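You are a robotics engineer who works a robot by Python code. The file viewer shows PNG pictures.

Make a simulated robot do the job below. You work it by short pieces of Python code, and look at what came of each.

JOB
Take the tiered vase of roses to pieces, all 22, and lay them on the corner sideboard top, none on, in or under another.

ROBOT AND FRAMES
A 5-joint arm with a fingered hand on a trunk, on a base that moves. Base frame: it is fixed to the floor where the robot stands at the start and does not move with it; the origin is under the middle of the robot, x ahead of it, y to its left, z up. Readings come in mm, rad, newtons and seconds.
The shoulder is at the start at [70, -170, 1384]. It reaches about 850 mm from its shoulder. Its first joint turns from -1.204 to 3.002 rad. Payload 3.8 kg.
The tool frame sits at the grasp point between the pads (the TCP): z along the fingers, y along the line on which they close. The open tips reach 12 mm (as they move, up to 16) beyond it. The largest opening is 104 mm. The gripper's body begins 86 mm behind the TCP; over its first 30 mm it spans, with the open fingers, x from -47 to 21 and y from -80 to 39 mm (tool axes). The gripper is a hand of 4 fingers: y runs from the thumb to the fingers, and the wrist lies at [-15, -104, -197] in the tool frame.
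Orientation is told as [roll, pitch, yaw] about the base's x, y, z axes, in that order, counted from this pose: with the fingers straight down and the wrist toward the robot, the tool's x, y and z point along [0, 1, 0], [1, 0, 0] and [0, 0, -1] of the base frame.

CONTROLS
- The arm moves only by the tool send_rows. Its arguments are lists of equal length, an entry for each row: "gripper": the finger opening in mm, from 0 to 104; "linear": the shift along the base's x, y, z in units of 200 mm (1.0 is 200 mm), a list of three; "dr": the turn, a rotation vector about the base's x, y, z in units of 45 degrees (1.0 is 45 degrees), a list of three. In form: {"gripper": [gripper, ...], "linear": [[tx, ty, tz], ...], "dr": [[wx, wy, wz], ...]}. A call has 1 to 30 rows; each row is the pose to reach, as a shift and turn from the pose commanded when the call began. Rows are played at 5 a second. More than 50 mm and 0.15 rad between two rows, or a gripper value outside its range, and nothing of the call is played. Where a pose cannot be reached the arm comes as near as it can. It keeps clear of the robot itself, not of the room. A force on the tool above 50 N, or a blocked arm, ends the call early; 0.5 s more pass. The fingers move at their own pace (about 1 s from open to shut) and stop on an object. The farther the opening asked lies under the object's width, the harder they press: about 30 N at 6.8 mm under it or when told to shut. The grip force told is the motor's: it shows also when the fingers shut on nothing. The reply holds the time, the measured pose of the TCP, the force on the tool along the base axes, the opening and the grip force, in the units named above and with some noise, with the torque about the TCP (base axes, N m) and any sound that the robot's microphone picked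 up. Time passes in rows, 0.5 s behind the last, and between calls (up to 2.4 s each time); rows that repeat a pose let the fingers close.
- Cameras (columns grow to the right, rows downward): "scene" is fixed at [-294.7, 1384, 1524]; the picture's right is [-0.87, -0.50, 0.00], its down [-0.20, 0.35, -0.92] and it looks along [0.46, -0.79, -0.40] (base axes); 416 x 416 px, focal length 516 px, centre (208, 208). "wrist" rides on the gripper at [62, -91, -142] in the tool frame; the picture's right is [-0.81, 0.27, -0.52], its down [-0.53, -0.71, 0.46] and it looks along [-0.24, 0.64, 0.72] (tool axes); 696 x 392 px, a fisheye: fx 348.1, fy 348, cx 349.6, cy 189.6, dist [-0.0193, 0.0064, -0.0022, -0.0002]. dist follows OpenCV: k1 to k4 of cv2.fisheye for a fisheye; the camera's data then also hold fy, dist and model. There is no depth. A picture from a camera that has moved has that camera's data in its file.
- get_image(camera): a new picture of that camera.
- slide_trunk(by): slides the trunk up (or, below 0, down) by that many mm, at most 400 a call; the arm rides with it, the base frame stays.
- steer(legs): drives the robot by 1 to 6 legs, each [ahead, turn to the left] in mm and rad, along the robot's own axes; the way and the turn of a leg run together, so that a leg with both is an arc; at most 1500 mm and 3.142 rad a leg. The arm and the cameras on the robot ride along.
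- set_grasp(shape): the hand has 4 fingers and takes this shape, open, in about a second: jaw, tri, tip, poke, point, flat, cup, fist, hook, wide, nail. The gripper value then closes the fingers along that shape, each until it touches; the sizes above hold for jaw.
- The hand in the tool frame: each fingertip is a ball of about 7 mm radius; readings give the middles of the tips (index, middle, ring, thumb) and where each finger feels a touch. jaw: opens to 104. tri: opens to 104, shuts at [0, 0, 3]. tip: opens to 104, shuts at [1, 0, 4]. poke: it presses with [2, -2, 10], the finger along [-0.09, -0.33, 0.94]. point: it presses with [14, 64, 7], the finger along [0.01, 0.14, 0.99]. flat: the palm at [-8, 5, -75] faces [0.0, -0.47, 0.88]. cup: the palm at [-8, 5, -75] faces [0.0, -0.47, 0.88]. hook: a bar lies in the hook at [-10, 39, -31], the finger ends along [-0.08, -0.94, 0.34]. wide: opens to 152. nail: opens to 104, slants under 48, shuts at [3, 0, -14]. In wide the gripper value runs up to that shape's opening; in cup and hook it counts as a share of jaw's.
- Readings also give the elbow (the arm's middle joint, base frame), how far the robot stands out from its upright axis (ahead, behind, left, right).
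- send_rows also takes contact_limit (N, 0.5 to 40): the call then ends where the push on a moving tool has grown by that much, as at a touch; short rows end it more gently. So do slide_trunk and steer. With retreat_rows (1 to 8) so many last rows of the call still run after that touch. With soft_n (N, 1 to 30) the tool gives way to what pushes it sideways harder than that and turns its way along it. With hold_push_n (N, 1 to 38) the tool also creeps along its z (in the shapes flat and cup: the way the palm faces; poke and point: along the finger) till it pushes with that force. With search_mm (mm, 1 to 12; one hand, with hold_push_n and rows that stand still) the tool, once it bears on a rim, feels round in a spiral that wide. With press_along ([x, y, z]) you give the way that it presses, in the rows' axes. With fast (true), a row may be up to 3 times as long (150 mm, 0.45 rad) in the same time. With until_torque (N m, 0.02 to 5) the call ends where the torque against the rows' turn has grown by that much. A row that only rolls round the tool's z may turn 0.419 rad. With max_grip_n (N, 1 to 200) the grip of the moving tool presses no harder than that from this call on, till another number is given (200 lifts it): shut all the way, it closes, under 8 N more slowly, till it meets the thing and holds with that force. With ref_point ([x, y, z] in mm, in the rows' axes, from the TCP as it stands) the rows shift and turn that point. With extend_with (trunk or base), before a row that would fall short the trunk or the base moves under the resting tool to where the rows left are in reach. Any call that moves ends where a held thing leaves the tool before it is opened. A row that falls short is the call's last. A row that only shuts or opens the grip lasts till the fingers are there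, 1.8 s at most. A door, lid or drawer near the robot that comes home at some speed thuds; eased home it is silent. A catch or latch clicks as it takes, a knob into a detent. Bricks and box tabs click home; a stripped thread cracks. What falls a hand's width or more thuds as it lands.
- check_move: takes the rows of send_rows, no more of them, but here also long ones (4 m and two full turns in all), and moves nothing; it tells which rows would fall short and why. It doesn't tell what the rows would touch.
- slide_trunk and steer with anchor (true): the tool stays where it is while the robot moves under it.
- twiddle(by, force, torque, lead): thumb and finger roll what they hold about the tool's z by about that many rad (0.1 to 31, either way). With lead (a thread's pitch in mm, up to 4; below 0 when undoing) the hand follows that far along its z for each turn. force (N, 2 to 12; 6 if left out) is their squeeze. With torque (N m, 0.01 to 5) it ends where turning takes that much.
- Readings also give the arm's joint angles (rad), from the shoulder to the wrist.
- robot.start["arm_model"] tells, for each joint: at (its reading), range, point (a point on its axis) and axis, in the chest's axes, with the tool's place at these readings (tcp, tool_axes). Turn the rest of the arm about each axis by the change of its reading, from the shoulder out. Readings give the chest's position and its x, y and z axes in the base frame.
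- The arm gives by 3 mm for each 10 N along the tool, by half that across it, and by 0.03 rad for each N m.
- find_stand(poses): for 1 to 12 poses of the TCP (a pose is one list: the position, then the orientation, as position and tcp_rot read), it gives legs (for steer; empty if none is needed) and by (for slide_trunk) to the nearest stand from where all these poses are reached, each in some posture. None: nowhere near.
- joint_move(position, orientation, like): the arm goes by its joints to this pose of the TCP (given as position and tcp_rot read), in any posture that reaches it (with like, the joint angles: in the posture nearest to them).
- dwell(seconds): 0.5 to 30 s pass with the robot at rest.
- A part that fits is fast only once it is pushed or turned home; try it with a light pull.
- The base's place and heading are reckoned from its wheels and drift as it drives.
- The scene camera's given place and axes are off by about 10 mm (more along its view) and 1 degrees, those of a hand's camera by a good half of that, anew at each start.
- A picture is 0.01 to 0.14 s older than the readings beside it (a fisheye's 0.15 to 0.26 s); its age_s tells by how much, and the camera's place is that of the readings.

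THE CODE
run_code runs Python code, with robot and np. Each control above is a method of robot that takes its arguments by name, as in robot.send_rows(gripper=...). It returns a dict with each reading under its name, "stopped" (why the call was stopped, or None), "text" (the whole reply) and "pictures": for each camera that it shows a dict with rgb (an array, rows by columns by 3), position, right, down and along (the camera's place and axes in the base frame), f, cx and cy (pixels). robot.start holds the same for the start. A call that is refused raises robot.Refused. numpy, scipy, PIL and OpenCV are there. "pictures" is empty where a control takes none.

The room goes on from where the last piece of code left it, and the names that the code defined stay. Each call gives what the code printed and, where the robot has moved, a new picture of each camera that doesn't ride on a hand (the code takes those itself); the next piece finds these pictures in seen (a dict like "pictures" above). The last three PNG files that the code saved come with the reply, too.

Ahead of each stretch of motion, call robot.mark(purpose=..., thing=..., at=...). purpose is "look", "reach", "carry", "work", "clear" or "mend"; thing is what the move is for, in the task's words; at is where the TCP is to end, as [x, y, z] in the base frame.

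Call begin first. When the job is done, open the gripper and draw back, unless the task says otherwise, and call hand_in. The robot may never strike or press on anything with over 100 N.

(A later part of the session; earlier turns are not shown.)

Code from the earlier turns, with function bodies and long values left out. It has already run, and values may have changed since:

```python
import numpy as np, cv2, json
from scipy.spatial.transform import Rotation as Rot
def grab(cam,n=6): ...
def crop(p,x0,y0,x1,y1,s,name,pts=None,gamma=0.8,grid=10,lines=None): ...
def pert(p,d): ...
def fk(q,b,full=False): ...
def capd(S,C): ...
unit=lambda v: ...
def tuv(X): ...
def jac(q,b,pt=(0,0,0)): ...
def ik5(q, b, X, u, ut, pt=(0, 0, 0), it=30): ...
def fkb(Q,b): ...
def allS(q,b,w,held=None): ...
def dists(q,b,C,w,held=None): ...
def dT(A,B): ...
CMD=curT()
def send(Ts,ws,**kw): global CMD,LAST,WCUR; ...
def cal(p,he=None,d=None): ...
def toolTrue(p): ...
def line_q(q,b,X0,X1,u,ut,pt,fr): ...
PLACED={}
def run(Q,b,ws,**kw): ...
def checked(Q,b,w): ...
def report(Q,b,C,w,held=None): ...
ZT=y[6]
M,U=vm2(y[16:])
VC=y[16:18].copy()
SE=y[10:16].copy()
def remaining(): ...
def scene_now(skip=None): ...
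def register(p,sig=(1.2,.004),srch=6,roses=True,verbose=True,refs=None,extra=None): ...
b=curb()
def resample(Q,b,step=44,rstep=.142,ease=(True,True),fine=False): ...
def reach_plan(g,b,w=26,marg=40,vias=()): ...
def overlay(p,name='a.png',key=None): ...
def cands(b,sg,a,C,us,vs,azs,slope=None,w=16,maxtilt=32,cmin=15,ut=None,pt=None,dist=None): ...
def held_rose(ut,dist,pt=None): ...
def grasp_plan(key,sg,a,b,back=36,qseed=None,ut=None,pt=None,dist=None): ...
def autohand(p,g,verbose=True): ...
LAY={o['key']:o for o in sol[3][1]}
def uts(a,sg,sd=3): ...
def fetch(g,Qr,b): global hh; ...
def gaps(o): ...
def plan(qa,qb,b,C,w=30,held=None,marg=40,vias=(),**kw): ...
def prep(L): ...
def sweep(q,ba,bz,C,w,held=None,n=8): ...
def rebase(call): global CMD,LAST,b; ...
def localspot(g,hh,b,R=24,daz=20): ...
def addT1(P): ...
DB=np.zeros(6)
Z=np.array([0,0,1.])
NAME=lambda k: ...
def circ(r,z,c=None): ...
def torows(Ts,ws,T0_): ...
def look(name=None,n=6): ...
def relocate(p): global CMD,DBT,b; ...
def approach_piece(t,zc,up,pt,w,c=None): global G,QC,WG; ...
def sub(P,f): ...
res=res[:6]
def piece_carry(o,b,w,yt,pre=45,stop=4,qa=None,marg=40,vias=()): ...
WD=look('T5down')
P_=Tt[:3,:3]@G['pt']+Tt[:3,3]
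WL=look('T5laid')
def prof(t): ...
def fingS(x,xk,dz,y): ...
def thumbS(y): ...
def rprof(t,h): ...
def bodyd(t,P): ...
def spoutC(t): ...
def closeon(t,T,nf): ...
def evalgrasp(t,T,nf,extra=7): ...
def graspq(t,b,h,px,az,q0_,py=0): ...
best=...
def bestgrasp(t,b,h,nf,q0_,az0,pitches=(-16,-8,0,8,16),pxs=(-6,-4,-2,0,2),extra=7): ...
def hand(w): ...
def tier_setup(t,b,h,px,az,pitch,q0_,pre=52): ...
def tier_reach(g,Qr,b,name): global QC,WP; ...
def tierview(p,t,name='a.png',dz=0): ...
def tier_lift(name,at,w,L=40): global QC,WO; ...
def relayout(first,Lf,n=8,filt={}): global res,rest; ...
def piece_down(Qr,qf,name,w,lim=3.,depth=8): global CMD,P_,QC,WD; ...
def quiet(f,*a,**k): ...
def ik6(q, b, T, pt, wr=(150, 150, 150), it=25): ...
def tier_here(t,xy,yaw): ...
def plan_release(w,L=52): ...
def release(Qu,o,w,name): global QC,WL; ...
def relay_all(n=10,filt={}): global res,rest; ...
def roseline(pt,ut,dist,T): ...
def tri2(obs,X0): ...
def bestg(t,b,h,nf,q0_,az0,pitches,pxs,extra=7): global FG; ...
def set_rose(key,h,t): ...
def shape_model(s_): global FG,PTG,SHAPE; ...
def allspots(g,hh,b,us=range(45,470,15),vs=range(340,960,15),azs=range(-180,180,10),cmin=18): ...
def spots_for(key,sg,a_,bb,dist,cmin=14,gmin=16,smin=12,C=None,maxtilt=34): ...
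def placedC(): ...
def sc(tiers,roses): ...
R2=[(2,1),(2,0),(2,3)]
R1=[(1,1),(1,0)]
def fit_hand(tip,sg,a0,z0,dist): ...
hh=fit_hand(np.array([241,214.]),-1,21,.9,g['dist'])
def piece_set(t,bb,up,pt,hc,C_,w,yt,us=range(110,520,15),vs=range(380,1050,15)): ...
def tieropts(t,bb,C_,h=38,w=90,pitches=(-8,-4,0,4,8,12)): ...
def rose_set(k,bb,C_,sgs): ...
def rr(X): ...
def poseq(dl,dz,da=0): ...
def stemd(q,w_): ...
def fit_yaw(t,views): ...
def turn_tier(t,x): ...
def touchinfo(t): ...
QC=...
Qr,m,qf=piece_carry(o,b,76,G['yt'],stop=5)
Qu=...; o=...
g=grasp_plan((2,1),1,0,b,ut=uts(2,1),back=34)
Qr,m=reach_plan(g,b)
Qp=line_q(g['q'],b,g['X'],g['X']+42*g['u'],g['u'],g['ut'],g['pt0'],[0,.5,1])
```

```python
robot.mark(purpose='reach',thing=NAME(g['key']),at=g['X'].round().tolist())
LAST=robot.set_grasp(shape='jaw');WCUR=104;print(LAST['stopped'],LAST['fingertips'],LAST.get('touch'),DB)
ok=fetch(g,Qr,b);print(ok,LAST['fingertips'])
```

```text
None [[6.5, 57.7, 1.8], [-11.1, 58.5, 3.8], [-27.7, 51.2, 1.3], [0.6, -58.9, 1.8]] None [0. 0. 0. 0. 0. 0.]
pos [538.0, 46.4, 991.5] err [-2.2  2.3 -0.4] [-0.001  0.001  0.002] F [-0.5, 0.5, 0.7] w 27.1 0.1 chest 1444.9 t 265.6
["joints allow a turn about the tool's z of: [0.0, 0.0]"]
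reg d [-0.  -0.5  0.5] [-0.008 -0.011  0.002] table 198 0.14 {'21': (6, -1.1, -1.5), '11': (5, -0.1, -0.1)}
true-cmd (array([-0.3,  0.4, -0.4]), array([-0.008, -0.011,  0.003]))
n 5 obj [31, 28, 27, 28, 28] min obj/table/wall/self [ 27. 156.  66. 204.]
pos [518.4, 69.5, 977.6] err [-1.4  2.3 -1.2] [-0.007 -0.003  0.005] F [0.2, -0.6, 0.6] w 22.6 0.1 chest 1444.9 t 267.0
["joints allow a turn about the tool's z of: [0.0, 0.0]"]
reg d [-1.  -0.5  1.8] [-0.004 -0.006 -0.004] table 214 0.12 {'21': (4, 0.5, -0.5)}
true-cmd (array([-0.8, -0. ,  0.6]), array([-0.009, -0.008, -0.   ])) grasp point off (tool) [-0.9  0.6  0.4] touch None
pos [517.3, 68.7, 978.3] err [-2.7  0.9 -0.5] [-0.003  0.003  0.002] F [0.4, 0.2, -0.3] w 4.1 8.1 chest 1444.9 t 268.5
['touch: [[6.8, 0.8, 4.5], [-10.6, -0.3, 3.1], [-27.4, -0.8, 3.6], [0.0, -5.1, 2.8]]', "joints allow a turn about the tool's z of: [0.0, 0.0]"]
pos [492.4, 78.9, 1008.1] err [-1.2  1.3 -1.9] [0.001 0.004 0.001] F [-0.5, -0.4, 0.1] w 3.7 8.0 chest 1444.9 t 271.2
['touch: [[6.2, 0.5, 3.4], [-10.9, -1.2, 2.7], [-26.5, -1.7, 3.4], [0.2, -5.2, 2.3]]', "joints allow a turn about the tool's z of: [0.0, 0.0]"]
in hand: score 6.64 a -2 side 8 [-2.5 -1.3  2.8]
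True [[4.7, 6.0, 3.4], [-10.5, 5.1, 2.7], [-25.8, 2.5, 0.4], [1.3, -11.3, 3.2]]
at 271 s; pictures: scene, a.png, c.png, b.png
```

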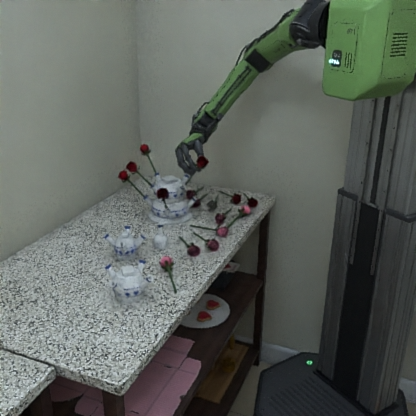

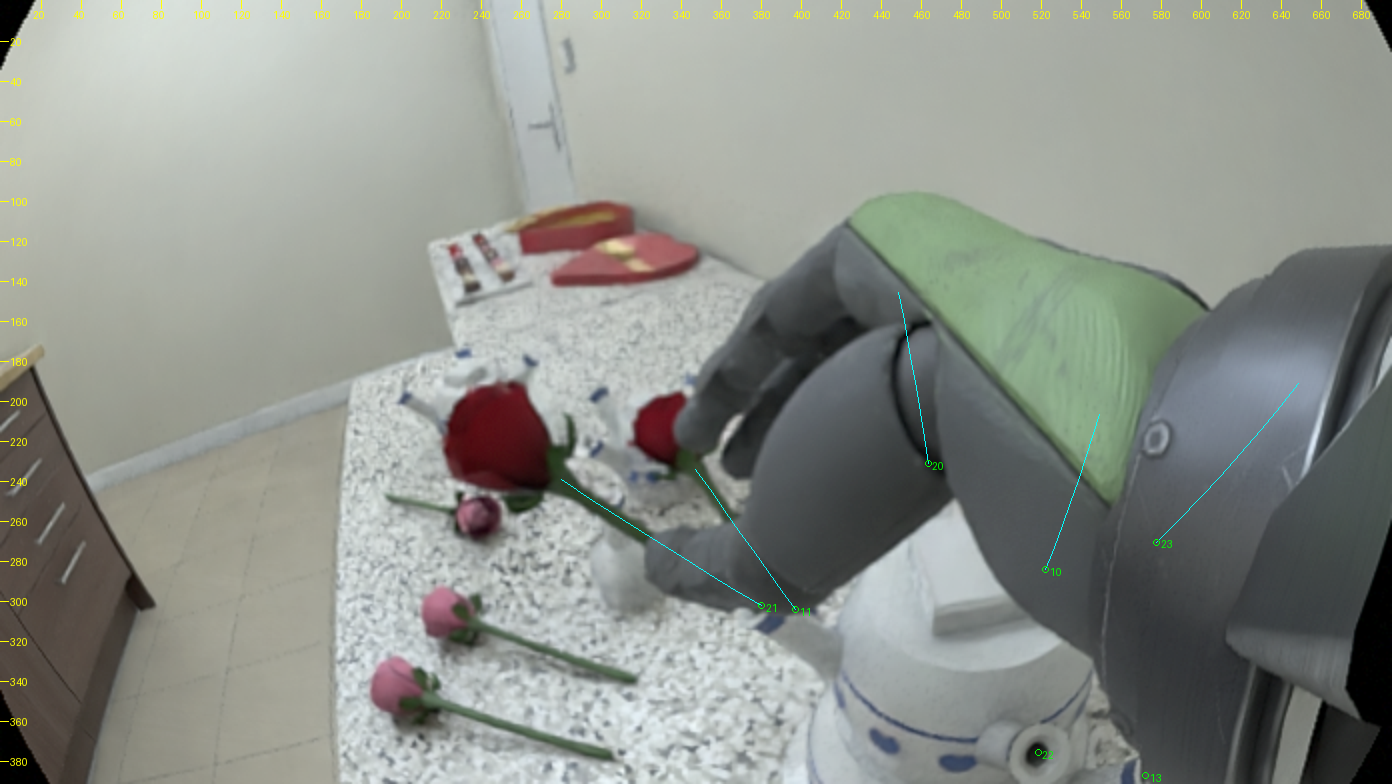

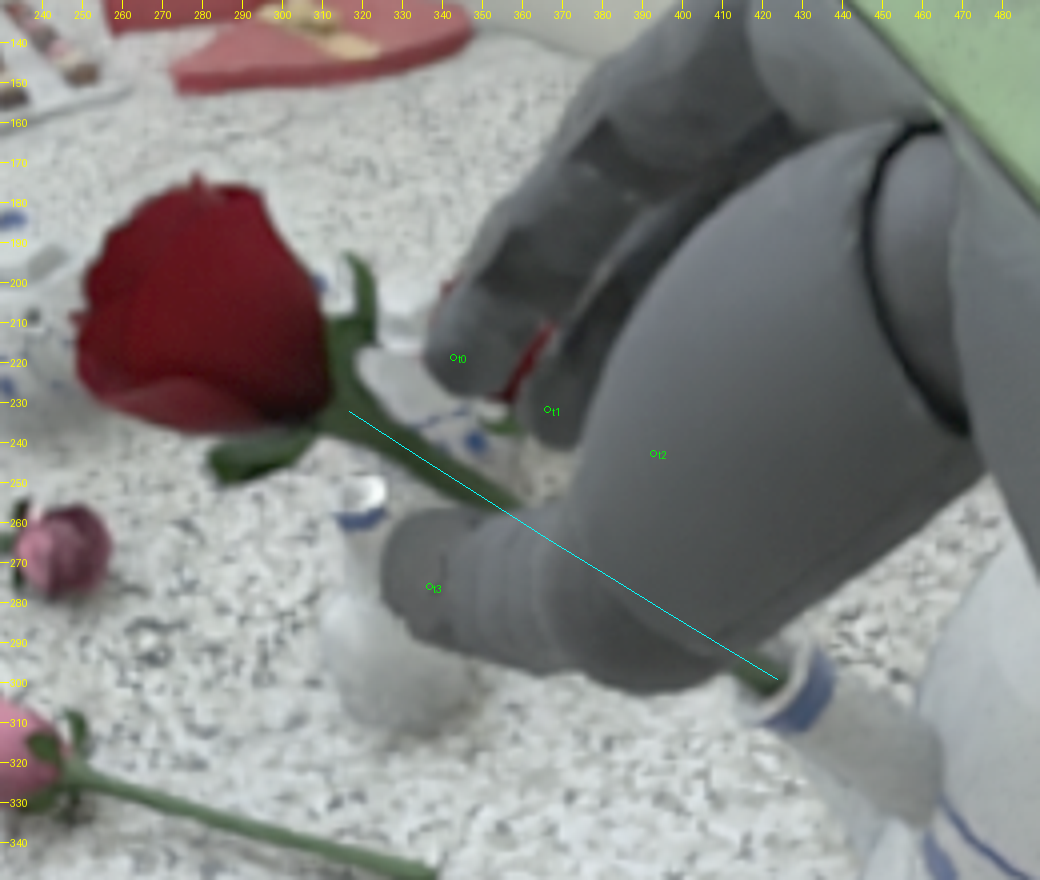

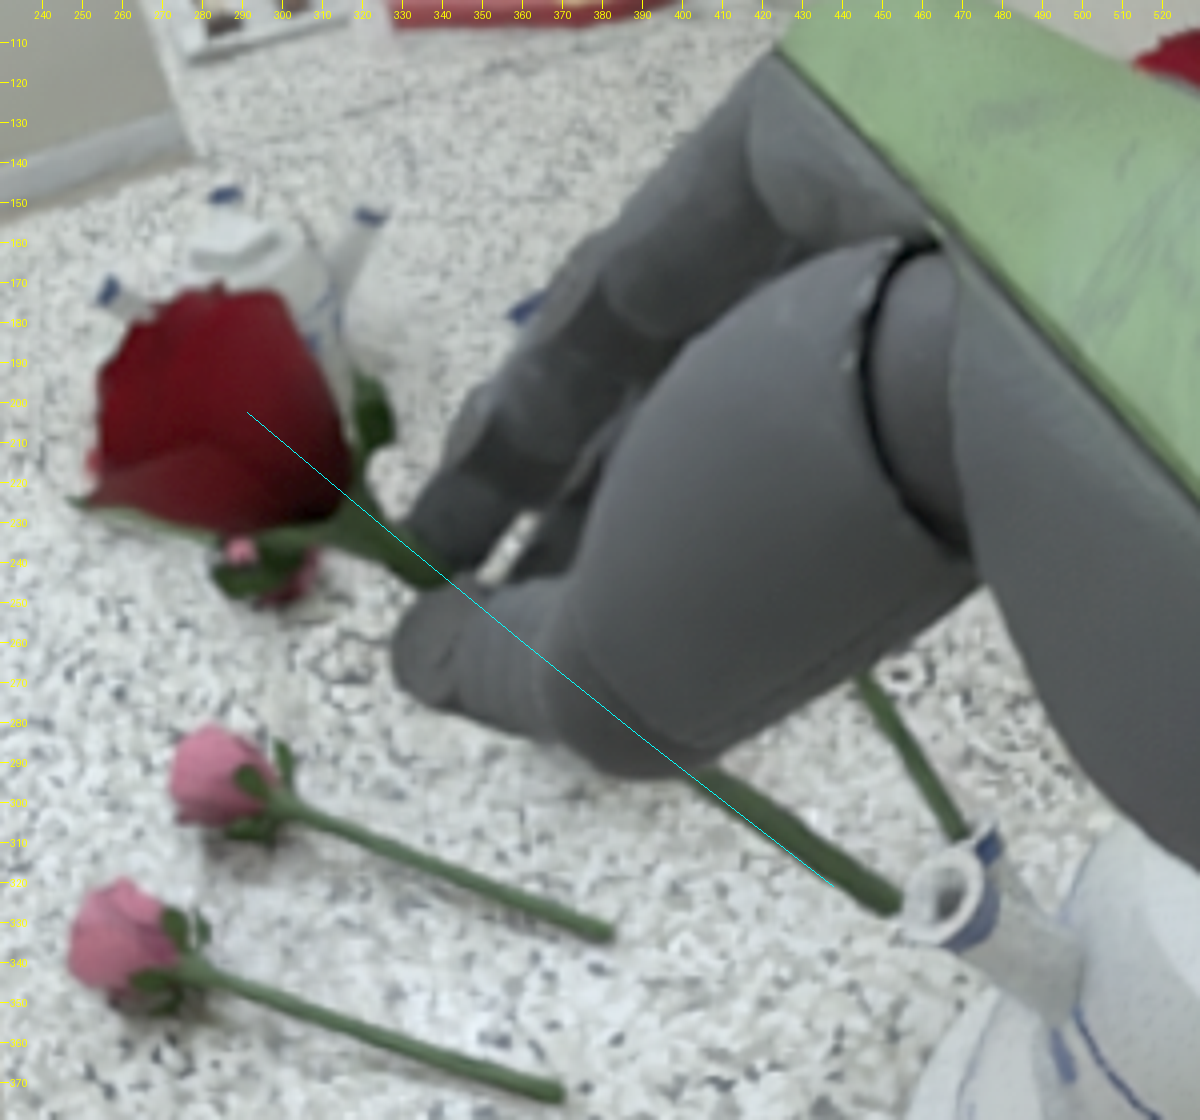

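```python
for hl in(1350,1365,1380,1395,1410):
    bl=np.r_[b[:3],hl];shape_model('tri');t2=tieropts(2,bl,sc([0,1],R1),h=44,w=104);shape_model('jaw')
    print(hl,'T2',[tuple(map(float,x[:5])) for x in t2[:4]])
    for i,k in enumerate(R2+R1):
        if i==0:continue
        r=best(k,bl,As=(0,5,10),C=sc([0,1,2] if i<3 else [0,1],(R2+R1)[i+1:]));print('     ',k,[(*x[:4],round(x[4][3],1),round(x[4][4],1)) for x in r if x[0]>18][:5])
```

```text
1350 T2 [(115.0, 0.0, -6.0, 34.0, 4.0), (115.0, -4.0, -2.0, 31.0, 4.1), (115.0, 4.0, -9.0, 32.0, 3.9), (115.0, 8.0, -12.0, 28.0, 3.8)]
      (2, 0) [(27, -1, 0, 1, np.float64(0.7), np.float64(-0.1)), (26, -1, 5, 1, np.float64(0.7), np.float64(-0.0)), (26, -1, 10, 1, np.float64(0.7), np.float64(0.1)), (28, 1, 10, 4, np.float64(-1.1), np.float64(2.6))]
      (2, 3) [(26, -1, 5, 2, np.float64(1.6), np.float64(0.2)), (26, -1, 10, 2, np.float64(1.5), np.float64(0.3))]
      (1, 1) [(28, 1, 0, 5, np.float64(0.2), np.float64(2.2)), (27, 1, 5, 6, np.float64(0.1), np.float64(2.2)), (27, -1, 0, 14, np.float64(0.1), np.float64(-1.0)), (28, 1, 10, 8, np.float64(0.0), np.float64(2.2))]
      (1, 0) [(27, -1, 0, 4, np.float64(-1.0), np.float64(-0.5)), (28, 1, 0, 5, np.float64(-1.1), np.float64(2.8)), (26, -1, 5, 2, np.float64(-1.1), np.float64(-0.6)), (27, 1, 5, 3, np.float64(-1.3), np.float64(2.6)), (28, 1, 10, 2, np.float64(-1.4), np.float64(2.5))]
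1365 T2 [(115.0, 0.0, -12.0, 33.0, 4.6), (115.0, -4.0, -9.0, 30.0, 4.8), (115.0, 4.0, -14.0, 32.0, 4.4), (-65.0, 8.0, 20.0, 29.0, 1.4)]
      (2, 0) [(27, -1, 0, 2, np.float64(0.6), np.float64(-0.2)), (26, -1, 5, 2, np.float64(0.5), np.float64(-0.1)), (26, -1, 10, 2, np.float64(0.5), np.float64(0.0)), (28, 1, 10, 5, np.float64(-1.1), np.float64(2.5))]
      (2, 3) [(27, 1, 5, 1, np.float64(-1.9), np.float64(2.9)), (26, -1, 5, 2, np.float64(1.5), np.float64(0.2)), (26, -1, 10, 2, np.float64(1.5), np.float64(0.3))]
      (1, 1) [(28, 1, 0, 4, np.float64(0.2), np.float64(2.1)), (27, -1, 0, 5, np.float64(0.1), np.float64(-1.2)), (26, -1, 5, 2, np.float64(-0.1), np.float64(-1.1)), (27, 1, 5, 4, np.float64(0.1), np.float64(2.1)), (26, -1, 10, 1, np.float64(-0.2), np.float64(-1.1))]
      (1, 0) [(27, -1, 0, 4, np.float64(-0.9), np.float64(-0.5)), (28, 1, 0, 5, np.float64(-1.0), np.float64(2.8)), (27, 1, 5, 3, np.float64(-1.2), np.float64(2.6)), (26, -1, 5, 3, np.float64(-1.1), np.float64(-0.6)), (28, 1, 10, 2, np.float64(-1.3), np.float64(2.5))]
1380 T2 [(25.0, 4.0, -7.0, 32.0, 2.0), (-65.0, 8.0, 16.0, 29.0, 1.3), (-65.0, 4.0, 25.0, 32.0, 1.5), (115.0, 0.0, -19.0, 32.0, 5.3)]
      (2, 0) [(27, -1, 0, 3, np.float64(0.3), np.float64(-0.2)), (22, -1, 5, 3, np.float64(-0.2), np.float64(-0.1)), (26, -1, 5, 4, np.float64(0.3), np.float64(-0.1)), (28, 1, 10, 5, np.float64(-1.0), np.float64(2.5)), (26, -1, 10, 6, np.float64(0.2), np.float64(0.0))]
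      (2, 3) [(27, 1, 5, 2, np.float64(-1.9), np.float64(2.9)), (26, -1, 5, 2, np.float64(1.5), np.float64(0.2)), (28, 1, 10, 0, np.float64(-1.9), np.float64(2.8)), (26, -1, 10, 2, np.float64(1.4), np.float64(0.2))]
      (1, 1) [(27, -1, 0, 2, np.float64(0.1), np.float64(-1.3)), (28, 1, 0, 3, np.float64(0.2), np.float64(2.0)), (26, -1, 5, 1, np.float64(-0.1), np.float64(-1.2)), (27, 1, 5, 3, np.float64(0.0), np.float64(2.0)), (26, -1, 10, 1, np.float64(-0.2), np.float64(-1.2))]
      (1, 0) [(27, -1, 0, 4, np.float64(-0.9), np.float64(-0.5)), (28, 1, 0, 6, np.float64(-0.9), np.float64(2.8)), (26, -1, 5, 3, np.float64(-1.0), np.float64(-0.6)), (27, 1, 5, 4, np.float64(-1.1), np.float64(2.6)), (28, 1, 10, 2, np.float64(-1.2), np.float64(2.5))]
1395 T2 [(25.0, 0.0, 1.0, 34.0, 2.6), (25.0, -4.0, 4.0, 31.0, 1.0), (25.0, 4.0, -4.0, 32.0, 2.7), (-65.0, 8.0, 12.0, 29.0, 1.3)]
      (2, 0) [(28, 1, 0, 5, np.float64(-0.1), np.float64(2.8)), (28, 1, 10, 5, np.float64(-0.9), np.float64(2.4)), (27, 1, 5, 12, np.float64(-0.6), np.float64(2.7))]
      (2, 3) [(26, -1, 5, 1, np.float64(1.4), np.float64(0.1)), (27, 1, 5, 2, np.float64(-1.8), np.float64(3.0)), (28, 1, 10, 1, np.float64(-1.9), np.float64(2.9)), (26, -1, 10, 2, np.float64(1.3), np.float64(0.2))]
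      (1, 1) [(27, -1, 0, 1, np.float64(0.1), np.float64(-1.3)), (28, 1, 0, 2, np.float64(0.2), np.float64(2.0)), (26, -1, 5, 0, np.float64(-0.1), np.float64(-1.3)), (27, 1, 5, 2, np.float64(0.0), np.float64(1.9)), (26, -1, 10, 0, np.float64(-0.2), np.float64(-1.2))]
      (1, 0) [(27, -1, 0, 4, np.float64(-0.8), np.float64(-0.6)), (28, 1, 0, 6, np.float64(-0.8), np.float64(2.7)), (26, -1, 5, 3, np.float64(-0.9), np.float64(-0.6)), (27, 1, 5, 4, np.float64(-1.0), np.float64(2.6)), (26, -1, 10, 2, np.float64(-1.0), np.float64(-0.6))]
1410 T2 [(25.0, 4.0, -1.0, 32.0, 1.7), (-65.0, 8.0, 8.0, 29.0, 1.2), (25.0, 0.0, 9.0, 34.0, 5.8), (-65.0, 4.0, 19.0, 32.0, 1.4)]
      (2, 0) [(28, 1, 0, 9, np.float64(-0.3), np.float64(2.7)), (27, 1, 5, 8, np.float64(-0.6), np.float64(2.6)), (28, 1, 10, 5, np.float64(-0.9), np.float64(2.4))]
      (2, 3) [(27, -1, 0, 0, np.float64(-0.8), np.float64(0.6)), (26, -1, 5, 1, np.float64(1.3), np.float64(0.1)), (28, 1, 10, 1, np.float64(-1.8), np.float64(2.9)), (26, -1, 10, 1, np.float64(1.3), np.float64(0.2))]
      (1, 1) [(27, -1, 0, 1, np.float64(0.1), np.float64(-1.4)), (28, 1, 0, 2, np.float64(0.2), np.float64(1.9)), (26, -1, 5, 0, np.float64(-0.0), np.float64(-1.4)), (27, 1, 5, 1, np.float64(0.0), np.float64(1.9)), (26, -1, 10, 0, np.float64(-0.2), np.float64(-1.3))]
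      (1, 0) [(27, -1, 0, 4, np.float64(-0.7), np.float64(-0.6)), (28, 1, 0, 6, np.float64(-0.7), np.float64(2.7)), (26, -1, 5, 3, np.float64(-0.9), np.float64(-0.6)), (27, 1, 5, 4, np.float64(-0.9), np.float64(2.6)), (26, -1, 10, 2, np.float64(-1.0), np.float64(-0.6))]
at 271 s; pictures: none, as the robot has not moved
```

```python
bl=np.r_[b[:3],1383.]
def rose_set(k,bb,C_,sgs):
    L=[]
    for sg in sgs:L+=spots_for(k,sg,5,bb,57. if sg>0 else 40.,cmin=20,gmin=20,C=C_,maxtilt=18)
    P=prep(L);addT1(P);return P
PC={}
shape_model('tri');t2=tieropts(2,bl,sc([0,1],R1),h=44,w=104);x=[x for x in t2 if x[0]==25][0];print(x);T=fk(x[-1],bl)
PC['T2']=piece_set(2,bl,T[:3,:3].T@Z,np.array([0,0,3.]),44,sc([0,1],R1),104,T[:3,:3].T@np.r_[unit(M[2,0][:2]-VC),0]);shape_model('jaw')
for i,k in enumerate(R2+R1):
    if i:PC[k]=rose_set(k,bl,sc([0,1,2] if i<3 else [0,1],(R2+R1)[i+1:]),(-1,) if k!=(1,1) else (1,-1))
Lr=[x for x in allspots(g,hh,bl,vs=range(340,1050,15),cmin=20) if abs(x['tilt'])<18]
relayout(g['key'],Lr,12)
```

```text
(25, 4, -6, 32, np.float64(2.4), array([-0.932,  1.405,  1.811, -0.747,  1.877]))
2 44
(2, 0) 5 222 222 199
(2, 3) 5 222 222 199
(1, 1) 5 603 603 452
(1, 1) 5 546 546 432
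(1, 0) 5 669 669 555
180
[(np.float64(13.6), [375.0, 655.0, 100.0], 29, [0.57, 0.39, 0.55, -0.42, 0.62]), (np.float64(14.0), [360.0, 610.0, 70.0], 37, [0.58, 0.43, 0.62, -0.85, 1.06]), (np.float64(14.6), [360.0, 610.0, 70.0], 37, [0.58, 0.43, 0.62, -0.85, 1.06]), (np.float64(14.6), [360.0, 610.0, 70.0], 37, [0.58, 0.43, 0.62, -0.85, 1.06]), (np.float64(15.1), [345.0, 595.0, 70.0], 24, [0.44, 0.44, 0.84, -0.94, 1.11]), (np.float64(16.0), [345.0, 625.0, 60.0], 29, [0.63, 0.4, 0.56, -0.94, 1.21])]
at 271 s; pictures: m.png
```

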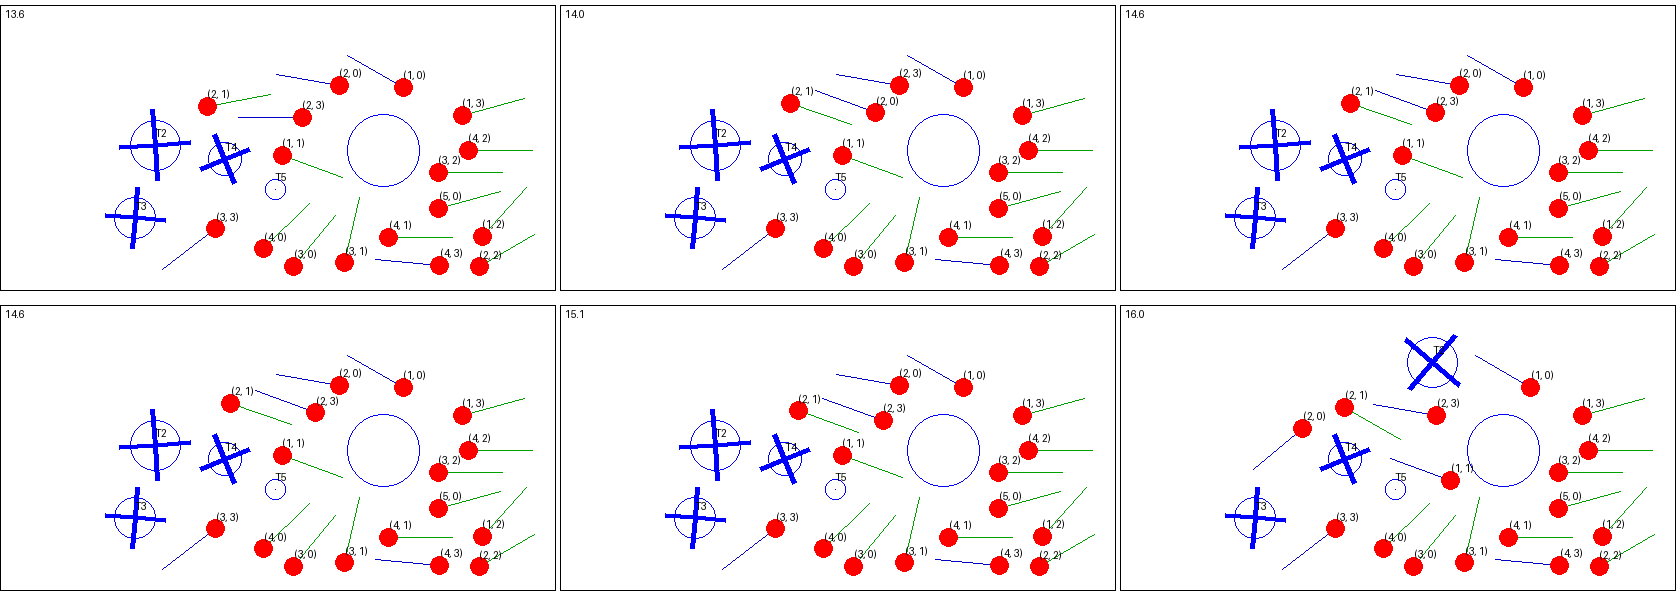

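```python
for o in res[0][1]:LAY[o['key']]=o
o=LAY[g['key']];print(o['g'],o['c'],o['tilt'],o['drop'],gaps(o))
def do_lay(g,o,Qr,b,up=36,wo=30):
    global QC,WL
    run(Qr,b,0);QC=Qr[-1]
    if LAST['stopped']:return False
    robot.mark(purpose='clear',thing=NAME(g['key']),at=(o['Xf']+[0,0,up]).round().tolist())
    Qu=line_q(QC,b,o['Xf'],o['Xf']+[0,0,up],o['u'],o['ut'],o['pt'],[0,.2,.65,1]);run(Qu,b,[wo,wo+4,wo+4,wo+4]);QC=Qu[-1]
    PLACED[g['key']]=o;WL=look('laid'+str(g['key']));WL['d']=np.zeros(6);register(WL,roses=False)
    crop(cal(WL),0,0,696,392,2,'l.png',gamma=.7,grid=20,lines=[np.linspace(x['caps'][0,:3],x['caps'][0,3:6],5) for x in PLACED.values()]);return True
C=scene_now();hd_=held_rose(o['ut'],g['dist'],o['pt']);X=o['X']+[0,0,1.]
qf,e=ik5(o['q'],bl,X,o['u'],o['ut'],o['pt']);qu=line_q(qf,bl,X,X+[0,0,28],o['u'],o['ut'],o['pt'],[.3,.65,1])[-1]
Q=plan(QC,qu,b,C,w=5,held=hd_,marg=42,ramp=.55);Qr=resample(Q,b,ease=(True,True));m=report(Qr,b,C,5,hd_)
print(np.c_[tuv(fkb(Qr,b)[1]),fkb(Qr,b)[1][:,2]-ZT].round().astype(int).tolist(),checked(Qr,b,0))
print(sweep(qu,b,bl,C,5,hd_).round(),dists(qf,bl,C,34)[1].round())
```

```text
[375. 655. 100.] 28.792092770923055 7.940494050995516 3.5797499537536623 [31, 30]
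n 15 obj [17, 46, 51, 41, 41, 41, 43, 46, 50, 43, 42, 51, 67, 56, 48] min obj/table/wall/self [ 17.  92.  67. 116.]
[[172, 412, 218], [211, 419, 236], [249, 425, 254], [288, 436, 270], [324, 453, 280], [350, 476, 280], [367, 503, 274], [379, 530, 263], [387, 556, 250], [393, 581, 231], [395, 605, 204], [393, 626, 173], [386, 643, 140], [379, 654, 120], [375, 657, 112]] True
[ 31.  26. 143. 116.] [ 29.   9. 135. 116.]
at 271 s; pictures: scene
```

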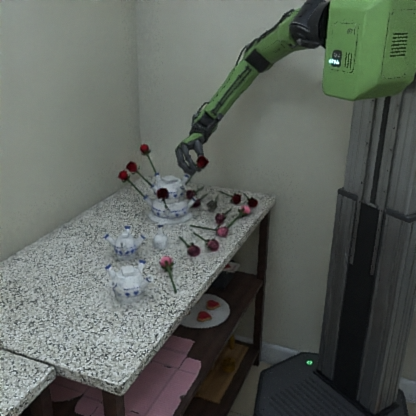

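```python
robot.mark(purpose='carry',thing=NAME(g['key']),at=o['X'].round().tolist())
run(Qr,b,0);QC=Qr[-1]
if not LAST['stopped'] and sum(x is not None for x in LAST['touch'])>=2:
    rebase(lambda:robot.slide_trunk(by=float(round(1383-b[3]))));print(LAST['touch'])
    WB=look('slid');register(WB,sig=(3,.006),srch=8);print(dT(toolTrue(WB),CMD));relocate(WB)
    X0=CMD[:3,:3]@o['pt']+CMD[:3,3];o['Xf']=X;print(X0-X)
    Qd=line_q(QC,b,X0,X,o['u'],o['ut'],o['pt'],[.35,.75,.94,1]);m=report(Qd,b,scene_now(),5,hd_)
    if m[0]>15 and 20<(X0-X)[2]<36 and checked(Qd,b,0):print(do_lay(g,o,Qd,b))
```

```text
STOP time: 272.5
position: [529.6, 91.5, 1028.0]
tcp_rot: [0.754, -0.283, 1.129]
force: [0.5, 0.2, 0.3]
torque: [0.03, 0.0, -0.02]
gripper_width: 3.7
gripper_force: 8.1
shape: jaw
fingertips: [[4.7, 6.0, 3.4], [-10.5, 5.1, 2.7], [-27.1, 3.1, 0.6], [1.3, -11.3, 3.2]]
touch: [[6.6, 0.3, 2.7], [-11.9, 0.0, 2.6], [-27.7, -2.3, 3.7], [-0.3, -5.8, 3.4]]
joint angles: [-0.749, 1.208, 0.0, 1.311, 0.0, 0.897, 1.634]
elbow: [440.1, -206.6, 1336.3]
out of reach, approached as far as the arm can: row 2 (row 2: the arm can't take that pose from this posture; short by 21.0 mm and 0.052 rad)
joints allow a turn about the tool's z of: [0.0, 0.0]
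trunk travel left (down, up): [-897.0, 43.0]
robot x, y, heading: [3.0, -1.0, 1.118]
stands out: [359.0, 272.0, 309.0, 643.0]
chest position: [0.7, 0.9, 1442.9]
chest axes: [[0.4403, 0.8979, -0.0002], [-0.8979, 0.4403, 0.0005], [0.0005, 0.0, 1.0]]
pos [529.6, 91.5, 1028.0] err [-152.7 -261.6  114.7] [0.552 0.373 0.816] F [0.5, 0.2, 0.3] w 3.7 8.1 chest 1442.9 t 272.5
['touch: [[6.6, 0.3, 2.7], [-11.9, 0.0, 2.6], [-27.7, -2.3, 3.7], [-0.3, -5.8, 3.4]]', "out of reach, approached as far as the arm can: row 2 (row 2: the arm can't take that pose from this posture; short by 21.0 mm and 0.052 rad)", "joints allow a turn about the tool's z of: [0.0, 0.0]"]
None [  -1.617    0.665    1.109 1382.6  ] 63.6 [3.0, -1.0, 1.118] cmd vs read (array([ 1.9, -2. , -0.2]), array([-0.001,  0.   , -0.004])) 273.8
[[7.1, 1.2, 2.9], [-10.6, -0.2, 3.5], [-26.4, -1.6, 3.2], [0.1, -4.7, 2.9]]
reg d [ 0.4 -1.1 -0.8] [-0.002 -0.003 -0.006] table 203 0.16 {}
(array([ 3.4, -4.3,  0.2]), array([-0.003, -0.006, -0.008]))
DBT [-1.187  2.105] -0.0107 b [   1.29    -0.632    1.104 1382.6  ] (array([-153.8, -260.9,  114.7]), array([0.554, 0.37 , 0.816]))
[-151.498 -260.576  141.565]
n 4 obj [-28, 17, 20, 31] min obj/table/wall/self [-28.   3. 120. 114.]
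at 274 s; pictures: scene
```

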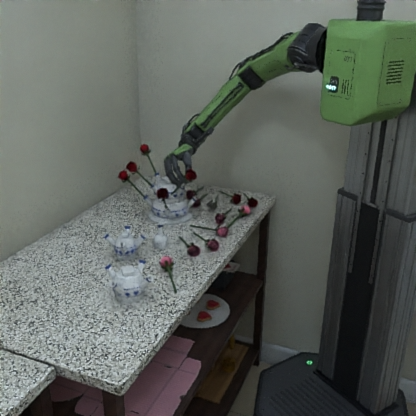

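```python
print(LAST['text'])
ja=LAST['joint angles'];QC=np.array([ja[0],ja[1],ja[3],ja[5],ja[6]]);print(dT(fk(QC,b),CMD),dists(QC,b,scene_now(),5,hd_)[1].round())
T,S_,Hh=allS(QC,b,5,hd_);C=scene_now();d=capd(Hh,C);i,j=np.unravel_index(d.argmin(),d.shape);print(d.min(),Hh[i],C[j].round(),'hand',capd(S_,C).min())
p=look('after');p['d']=np.zeros(6);register(p);overlay(p,'a.png');autohand(p,g)
S=grab('scene');Sc=pert(S,SE);crop(Sc,110,135,230,255,9,'b.png',gamma=.7,lines=[M[k]+np.outer(np.linspace(0,80,8),U[k]) for k in remaining()])
print(Qr[:3].round(3))
```

```text
time: 273.8
position: [529.6, 92.6, 965.9]
tcp_rot: [0.754, -0.282, 1.126]
force: [0.0, -0.1, 0.2]
torque: [0.02, -0.03, -0.01]
gripper_width: 3.7
gripper_force: 8.1
shape: jaw
fingertips: [[4.7, 6.0, 3.4], [-10.5, 5.1, 2.7], [-27.1, 3.1, 0.6], [1.3, -11.3, 3.2]]
touch: [[7.1, 1.2, 2.9], [-10.6, -0.2, 3.5], [-26.4, -1.6, 3.2], [0.1, -4.7, 2.9]]
joint angles: [-0.749, 1.208, 0.0, 1.311, 0.0, 0.897, 1.634]
elbow: [437.0, -207.5, 1274.9]
trunk travel left (down, up): [-835.0, 105.0]
robot x, y, heading: [3.0, -1.0, 1.118]
stands out: [359.0, 272.0, 309.0, 643.0]
chest position: [0.2, 0.1, 1382.6]
chest axes: [[0.4403, 0.8979, 0.0001], [-0.8979, 0.4403, 0.0002], [0.0001, -0.0002, 1.0]]
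(array([ 1.2, -2. ,  1. ]), array([-0.001, -0.002, -0.001])) [  0. 100.  72. 233.]
0.09105239950794797 [591.76   60.819 904.822   3.   ] [608.  55. 890. 612.  48. 916.  17.] hand 29.532142580288898
reg d [ 0.2 -0.  -0.8] [-0.002 -0.003 -0.001] table 205 0.17 {}
in hand: score 5.44 a 1 side 6 [-2.5 -1.3  2.8]
[[-0.78   1.183  1.347  0.874  1.646]
 [-0.718  1.228  1.282  0.908  1.62 ]
 [-0.651  1.256  1.221  0.913  1.606]]
at 274 s; pictures: a.png, b.png
```

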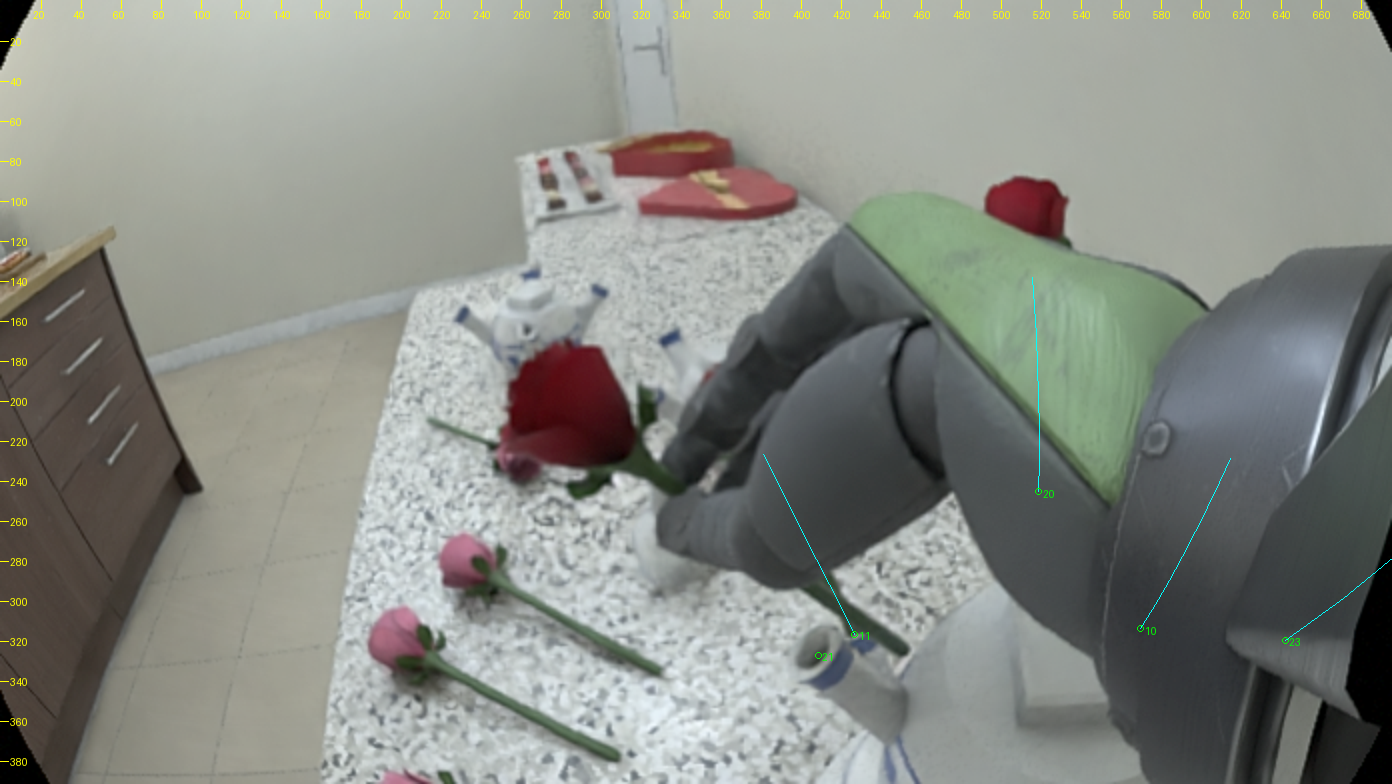

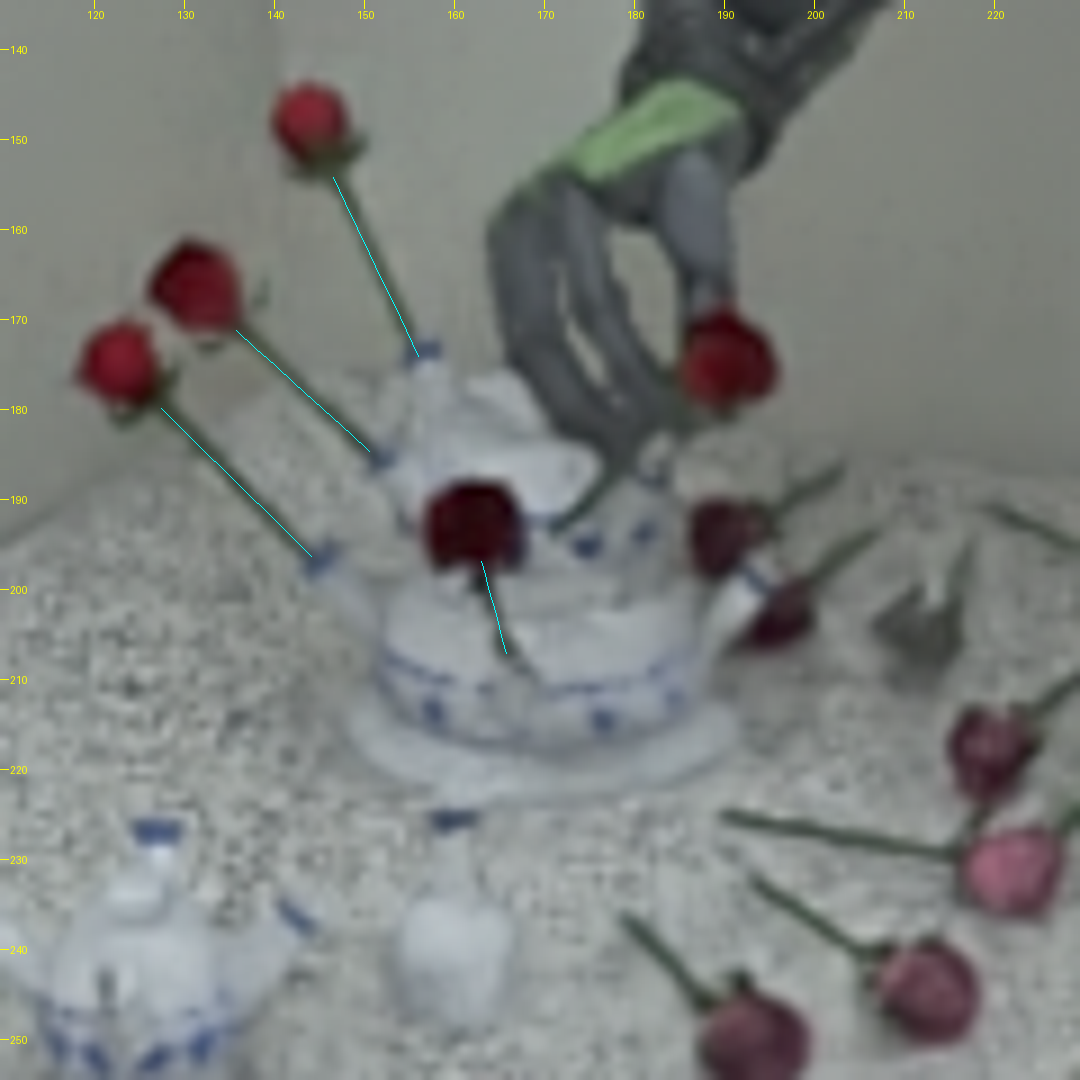

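```python
def readq():
    ja=LAST['joint angles'];return np.array([ja[0],ja[1],ja[3],ja[5],ja[6]])
_send0=send
def send(Ts,ws,**kw):
    r=_send0(Ts,ws,**kw)
    if not r['stopped'] and ('short' in r['text'] or 'out of reach' in r['text']):r['stopped']='short'
    return r
hh=autohand(p,g);Tn=CMD.copy()
QC=ik6(QC,b,CMD,np.zeros(3));print('model vs commanded',dT(fk(QC,b),CMD))
o=localspot(g,hh,b,R=8,daz=5);print(o['tilt'])
hd_=held_rose(o['ut'],g['dist'],o['pt']);T=fk(QC,b);uw=T[:3,:3]@o['ut'];X0=T[:3,:3]@o['pt']+T[:3,3]
d0=unit(unit(np.r_[X0[:2]-VC,0])*.6+Z*.8)
Q0=line_q(QC,b,X0,X0+30*d0,uw,o['ut'],o['pt'],[0,.33,.66,1]);report(Q0,b,C,5,hd_);print(Q0.round(2))
X=o['X']+[0,0,1.];qf,e=ik5(o['q'],b,X,o['u'],o['ut'],o['pt']);qu=line_q(qf,b,X,X+[0,0,30],o['u'],o['ut'],o['pt'],[.3,.65,1])[-1];o['Xf']=X
Q=plan(QC,qu,b,C,w=5,held=hd_,marg=40,ramp=.7);Qr=resample(Q,b,step=36,rstep=.12,ease=(True,False));m=report(Qr,b,C,5,hd_)
print(np.c_[tuv(fkb(Qr,b)[1]),fkb(Qr,b)[1][:,2]-ZT].round().astype(int).tolist(),checked(Qr,b,0));print(Qr.round(2))
print([round(capd(allS(q,b,5,hd_)[2],C).min(),1) for q in Q[:8]])
```

```text
in hand: score 5.44 a 1 side 6 [-2.5 -1.3  2.8]
model vs commanded (array([-0., -0.,  0.]), array([-0.001, -0.004, -0.005]))
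spot [383. 647. 100.] c 39 drop 4 tilt 4 [37, 41] 1.5 [ 0.68   0.395  0.387 -0.453  0.573]
3.658154443572145
n 4 obj [4, 12, 18, 19] min obj/table/wall/self [  4.  97.  71. 233.]
[[-0.75  1.2   1.32  0.88  1.63]
 [-0.78  1.27  1.36  0.87  1.67]
 [-0.82  1.34  1.39  0.86  1.7 ]
 [-0.85  1.41  1.42  0.86  1.74]]
routes [(286, -22), (14, 23), (14, 36), (12, 34), (12, 36)]
n 21 obj [8, 23, 35, 38, 37, 38, 40, 42, 41, 41, 45, 50, 43, 40, 39, 39, 41, 41, 39, 39, 38] min obj/table/wall/self [  8.  33.  73. 119.]
[[194, 418, 170], [196, 424, 182], [197, 432, 194], [197, 442, 205], [198, 455, 214], [199, 477, 218], [204, 503, 215], [215, 526, 210], [231, 544, 203], [250, 559, 196], [269, 571, 189], [288, 583, 182], [306, 595, 174], [323, 605, 165], [339, 614, 154], [354, 622, 140], [368, 629, 124], [378, 636, 107], [385, 642, 89], [387, 646, 70], [383, 650, 52]] True
[[-0.74  1.22  1.32  0.91  1.59]
 [-0.72  1.23  1.31  0.96  1.51]
 [-0.71  1.25  1.32  1.    1.42]
 [-0.68  1.26  1.33  1.03  1.33]
 [-0.66  1.26  1.35  1.04  1.24]
 [-0.62  1.24  1.39  0.99  1.14]
 [-0.57  1.18  1.45  0.87  1.05]
 [-0.52  1.12  1.49  0.73  0.98]
 [-0.46  1.05  1.52  0.6   0.92]
 [-0.41  0.98  1.53  0.46  0.87]
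 [-0.34  0.92  1.54  0.32  0.82]
 [-0.28  0.85  1.54  0.18  0.79]
 [-0.2   0.79  1.53  0.04  0.76]
 [-0.13  0.72  1.5  -0.09  0.73]
 [-0.04  0.66  1.45 -0.21  0.71]
 [ 0.05  0.61  1.39 -0.31  0.7 ]
 [ 0.14  0.56  1.3  -0.4   0.69]
 [ 0.23  0.52  1.19 -0.48  0.68]
 [ 0.33  0.48  1.06 -0.55  0.67]
 [ 0.43  0.45  0.91 -0.6   0.65]
 [ 0.53  0.42  0.75 -0.65  0.63]]
[np.float64(4.1), np.float64(11.5), np.float64(23.2), np.float64(34.4), np.float64(38.4), np.float64(37.6), np.float64(36.9), np.float64(36.9)]
at 274 s; pictures: scene
```

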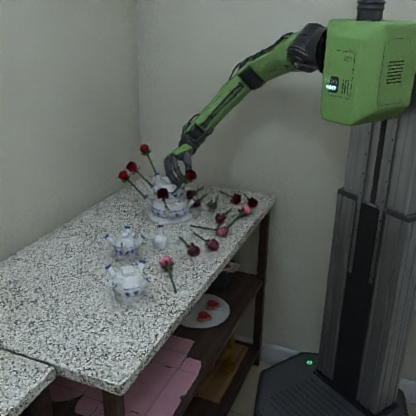

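```python
L1=cands(b,1,0,scene_now(),[375,379],[647,651],[100],ut=hh[4],pt=hh[3],dist=g['dist'],maxtilt=16,cmin=20)
for x in L1:x['key']=g['key']
o=max([x for x in L1 if x['q'][2]>.45],key=lambda x:min(gaps(x)));print(o['g'],o['q'],gaps(o),o['tilt']);LAY[g['key']]=o
X=o['X']+[0,0,1.];qf,e=ik5(o['q'],b,X,o['u'],o['ut'],o['pt']);qu=line_q(qf,b,X,X+[0,0,30],o['u'],o['ut'],o['pt'],[.3,.65,1])[-1];o['Xf']=X
Q=plan(QC,qu,b,C,w=5,held=hd_,marg=40,ramp=.7);Qr=resample(Q,b,step=40,rstep=.13,ease=(True,False));m=report(Qr,b,C,5,hd_)
Qr=np.vstack([Qr,line_q(qu,b,X+[0,0,30],X,o['u'],o['ut'],o['pt'],[.55,.87,1])])
d_=[capd(allS(q,b,5,hd_)[2],C).min() for q in Q];print(np.round(d_[:8]),min(d_[4:]))
if min(d_[4:])>20 and m[2]>15 and m[3]>15 and checked(Qr,b,0):
    robot.mark(purpose='carry',thing=NAME(g['key']),at=o['X'].round().tolist());print(quiet(do_lay,g,o,Qr,b))
```

```text
[379. 647. 100.] [ 0.64   0.394  0.464 -0.493  0.588] [33, 38] 3.628257402325972
routes [(286, -20), (13, 27), (14, 33), (12, 34), (12, 36)]
n 20 obj [8, 24, 36, 38, 38, 38, 40, 40, 40, 43, 50, 46, 40, 39, 39, 40, 44, 41, 38, 34] min obj/table/wall/self [  8.  33.  73. 118.]
[ 4. 11. 22. 34. 38. 38. 37. 37.] 33.994177952308775
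out of reach, approached as far as the arm can: row 7 (row 7: the arm can't take that pose from this posture; short by 18.0 mm and 0.087 rad)
pos [526.9, 160.7, 1018.5] err [-158.8 -186.3  194.9] [ 0.693 -0.229  1.302] F [0.6, 0.0, 0.7] w 3.7 8.3 chest 1382.5 t 276.1
['touch: [[6.5, 0.9, 3.7], [-10.4, -0.8, 4.0], [-27.5, -1.9, 3.7], [-0.1, -5.9, 3.0]]', "out of reach, approached as far as the arm can: row 7 (row 7: the arm can't take that pose from this posture; short by 18.0 mm and 0.087 rad)", "joints allow a turn about the tool's z of: [0.0, 0.0]"]

False
at 276 s; pictures: scene
```

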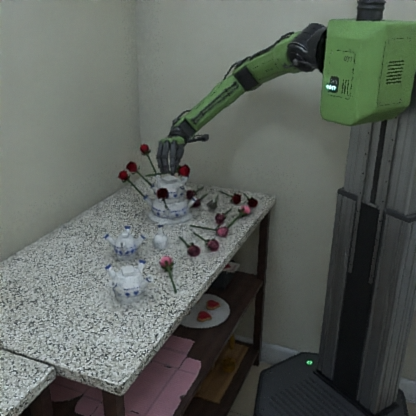

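```python
print(LAST['text']);qr=readq();print(qr,Qr[5:8].round(3),dT(fk(qr,b),CMD))
def missing(q,b):
    T,Y,Jp,Jr=jac(q,b,np.zeros(3));J=np.vstack([Jp/200,Jr]);Uu,Ss,Vt=np.linalg.svd(J);return Uu[:,5],Ss
n6,Ss=missing(qr,b);print(n6.round(3),Ss.round(3))
def probe(dp,dr):
    T=CMD.copy();T[:3,3]+=dp;T[:3,:3]=Rot.from_rotvec(dr).as_matrix()@T[:3,:3];return robot.check_move(**torows([T],[0],CMD))['text'].split('\n')[0]
for s_ in(-.08,-.05,-.03,-.02,-.01,.01,.02,.03,.05,.08):print(s_,probe(np.zeros(3),s_*unit(n6[3:]))[:170])
```

```text
time: 276.1
position: [526.9, 160.7, 1018.5]
tcp_rot: [0.21, -0.729, 1.707]
force: [0.6, 0.0, 0.7]
torque: [-0.02, -0.03, -0.02]
gripper_width: 3.7
gripper_force: 8.3
shape: jaw
fingertips: [[4.7, 6.0, 3.4], [-10.5, 5.1, 2.7], [-28.0, 1.9, 0.7], [0.5, -10.6, 2.5]]
touch: [[6.5, 0.9, 3.7], [-10.4, -0.8, 4.0], [-27.5, -1.9, 3.7], [-0.1, -5.9, 3.0]]
joint angles: [-0.6, 1.215, 0.0, 1.393, 0.0, 0.988, 1.063]
elbow: [450.8, -187.1, 1268.7]
out of reach, approached as far as the arm can: row 7 (row 7: the arm can't take that pose from this posture; short by 18.0 mm and 0.087 rad)
joints allow a turn about the tool's z of: [0.0, 0.0]
trunk travel left (down, up): [-835.0, 105.0]
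robot x, y, heading: [3.0, -1.0, 1.118]
stands out: [414.0, 272.0, 309.0, 624.0]
chest position: [0.4, 0.2, 1382.5]
chest axes: [[0.4403, 0.8979, 0.0], [-0.8979, 0.4403, 0.0003], [0.0002, -0.0001, 1.0]]
[-0.6    1.215  1.393  0.988  1.063] [[-0.62   1.233  1.384  1.02   1.085]
 [-0.56   1.171  1.438  0.902  0.995]
 [-0.498  1.1    1.477  0.754  0.935]] (array([ 2.2, -2.4,  0.7]), array([ 0.001, -0.001, -0.   ]))
[-0.323 -0.334  0.514 -0.122 -0.283 -0.652] [3.046 2.571 1.168 0.871 0.624]
-0.08 would fall short: row 1 (row 1: the arm can't take that pose from this posture; short by 1.0 mm and 0.07 rad; no clear posture reaches the last pose from here; with exten
-0.05 every row is in reach
-0.03 every row is in reach
-0.02 every row is in reach
-0.01 every row is in reach
0.01 every row is in reach
0.02 every row is in reach
0.03 every row is in reach
0.05 would fall short: row 1 (row 1: the arm can't take that pose from this posture; short by 1.0 mm and 0.052 rad; no clear posture reaches the last pose from here; with exte
0.08 would fall short: row 1 (row 1: the arm can't take that pose from this posture; short by 1.0 mm and 0.07 rad; no clear posture reaches the last pose from here; with exten
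at 276 s; pictures: scene
```

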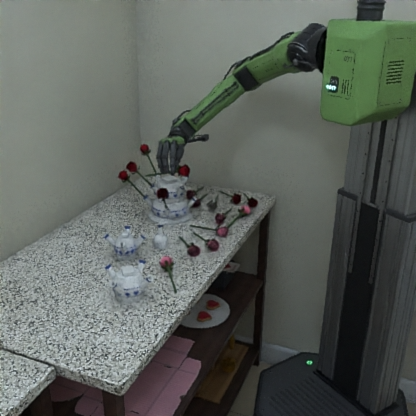

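```python
QC=ik6(qr,b,CMD,np.zeros(3));print(dT(fk(QC,b),CMD))
Q=plan(QC,qu,b,C,w=5,held=hd_,marg=40,ramp=.7);Qr=resample(Q,b,step=40,rstep=.125,ease=(True,False));m=report(Qr,b,C,5,hd_)
Qr=np.vstack([(QC+Qr[0])/2,Qr,line_q(qu,b,X+[0,0,30],X,o['u'],o['ut'],o['pt'],[.55,.87,1])]);print(Qr[:5].round(3))
if m[0]>20 and m[2]>15 and m[3]>15 and checked(Qr,b,0):
    robot.mark(purpose='carry',thing=NAME(g['key']),at=o['X'].round().tolist());print(quiet(do_lay,g,o,Qr,b))
```

```text
(array([-0., -0.,  0.]), array([-0.001, -0.001, -0.003]))
routes [(286, -30), (7, 39), (7, 39), (8, 39), (8, 39)]
n 15 obj [39, 40, 40, 41, 45, 50, 43, 40, 40, 39, 40, 42, 41, 39, 34] min obj/table/wall/self [ 34.  33.  86. 118.]
[[-0.587  1.195  1.42   0.938  1.044]
 [-0.572  1.177  1.434  0.903  1.027]
 [-0.517  1.111  1.478  0.763  0.958]
 [-0.463  1.049  1.507  0.619  0.901]
 [-0.406  0.987  1.525  0.474  0.857]]
pos [682.8, 350.3, 823.2] err [-0.9  1.6 -0.4] [-0.003 -0.002  0.003] F [0.3, 0.3, -0.3] w 4.4 7.8 chest 1382.5 t 280.5
['touch: [[6.0, 0.9, 2.5], [-10.0, -0.5, 4.3], [-26.5, -2.6, 4.1], [0.6, -4.5, 3.7]]', "joints allow a turn about the tool's z of: [0.0, 0.0]"]
pos [683.1, 350.4, 860.6] err [-0.5  1.7  1. ] [ 0.002 -0.004  0.002] F [-0.4, 0.1, -0.3] w 34.9 0.0 chest 1382.5 t 282.7
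["joints allow a turn about the tool's z of: [0.0, 0.0]"]
reg d [ 1.  -0.  -1.7] [ 0.001 -0.001  0.003] table 527 0.16 {}

True
at 283 s; pictures: scene, l.png
```

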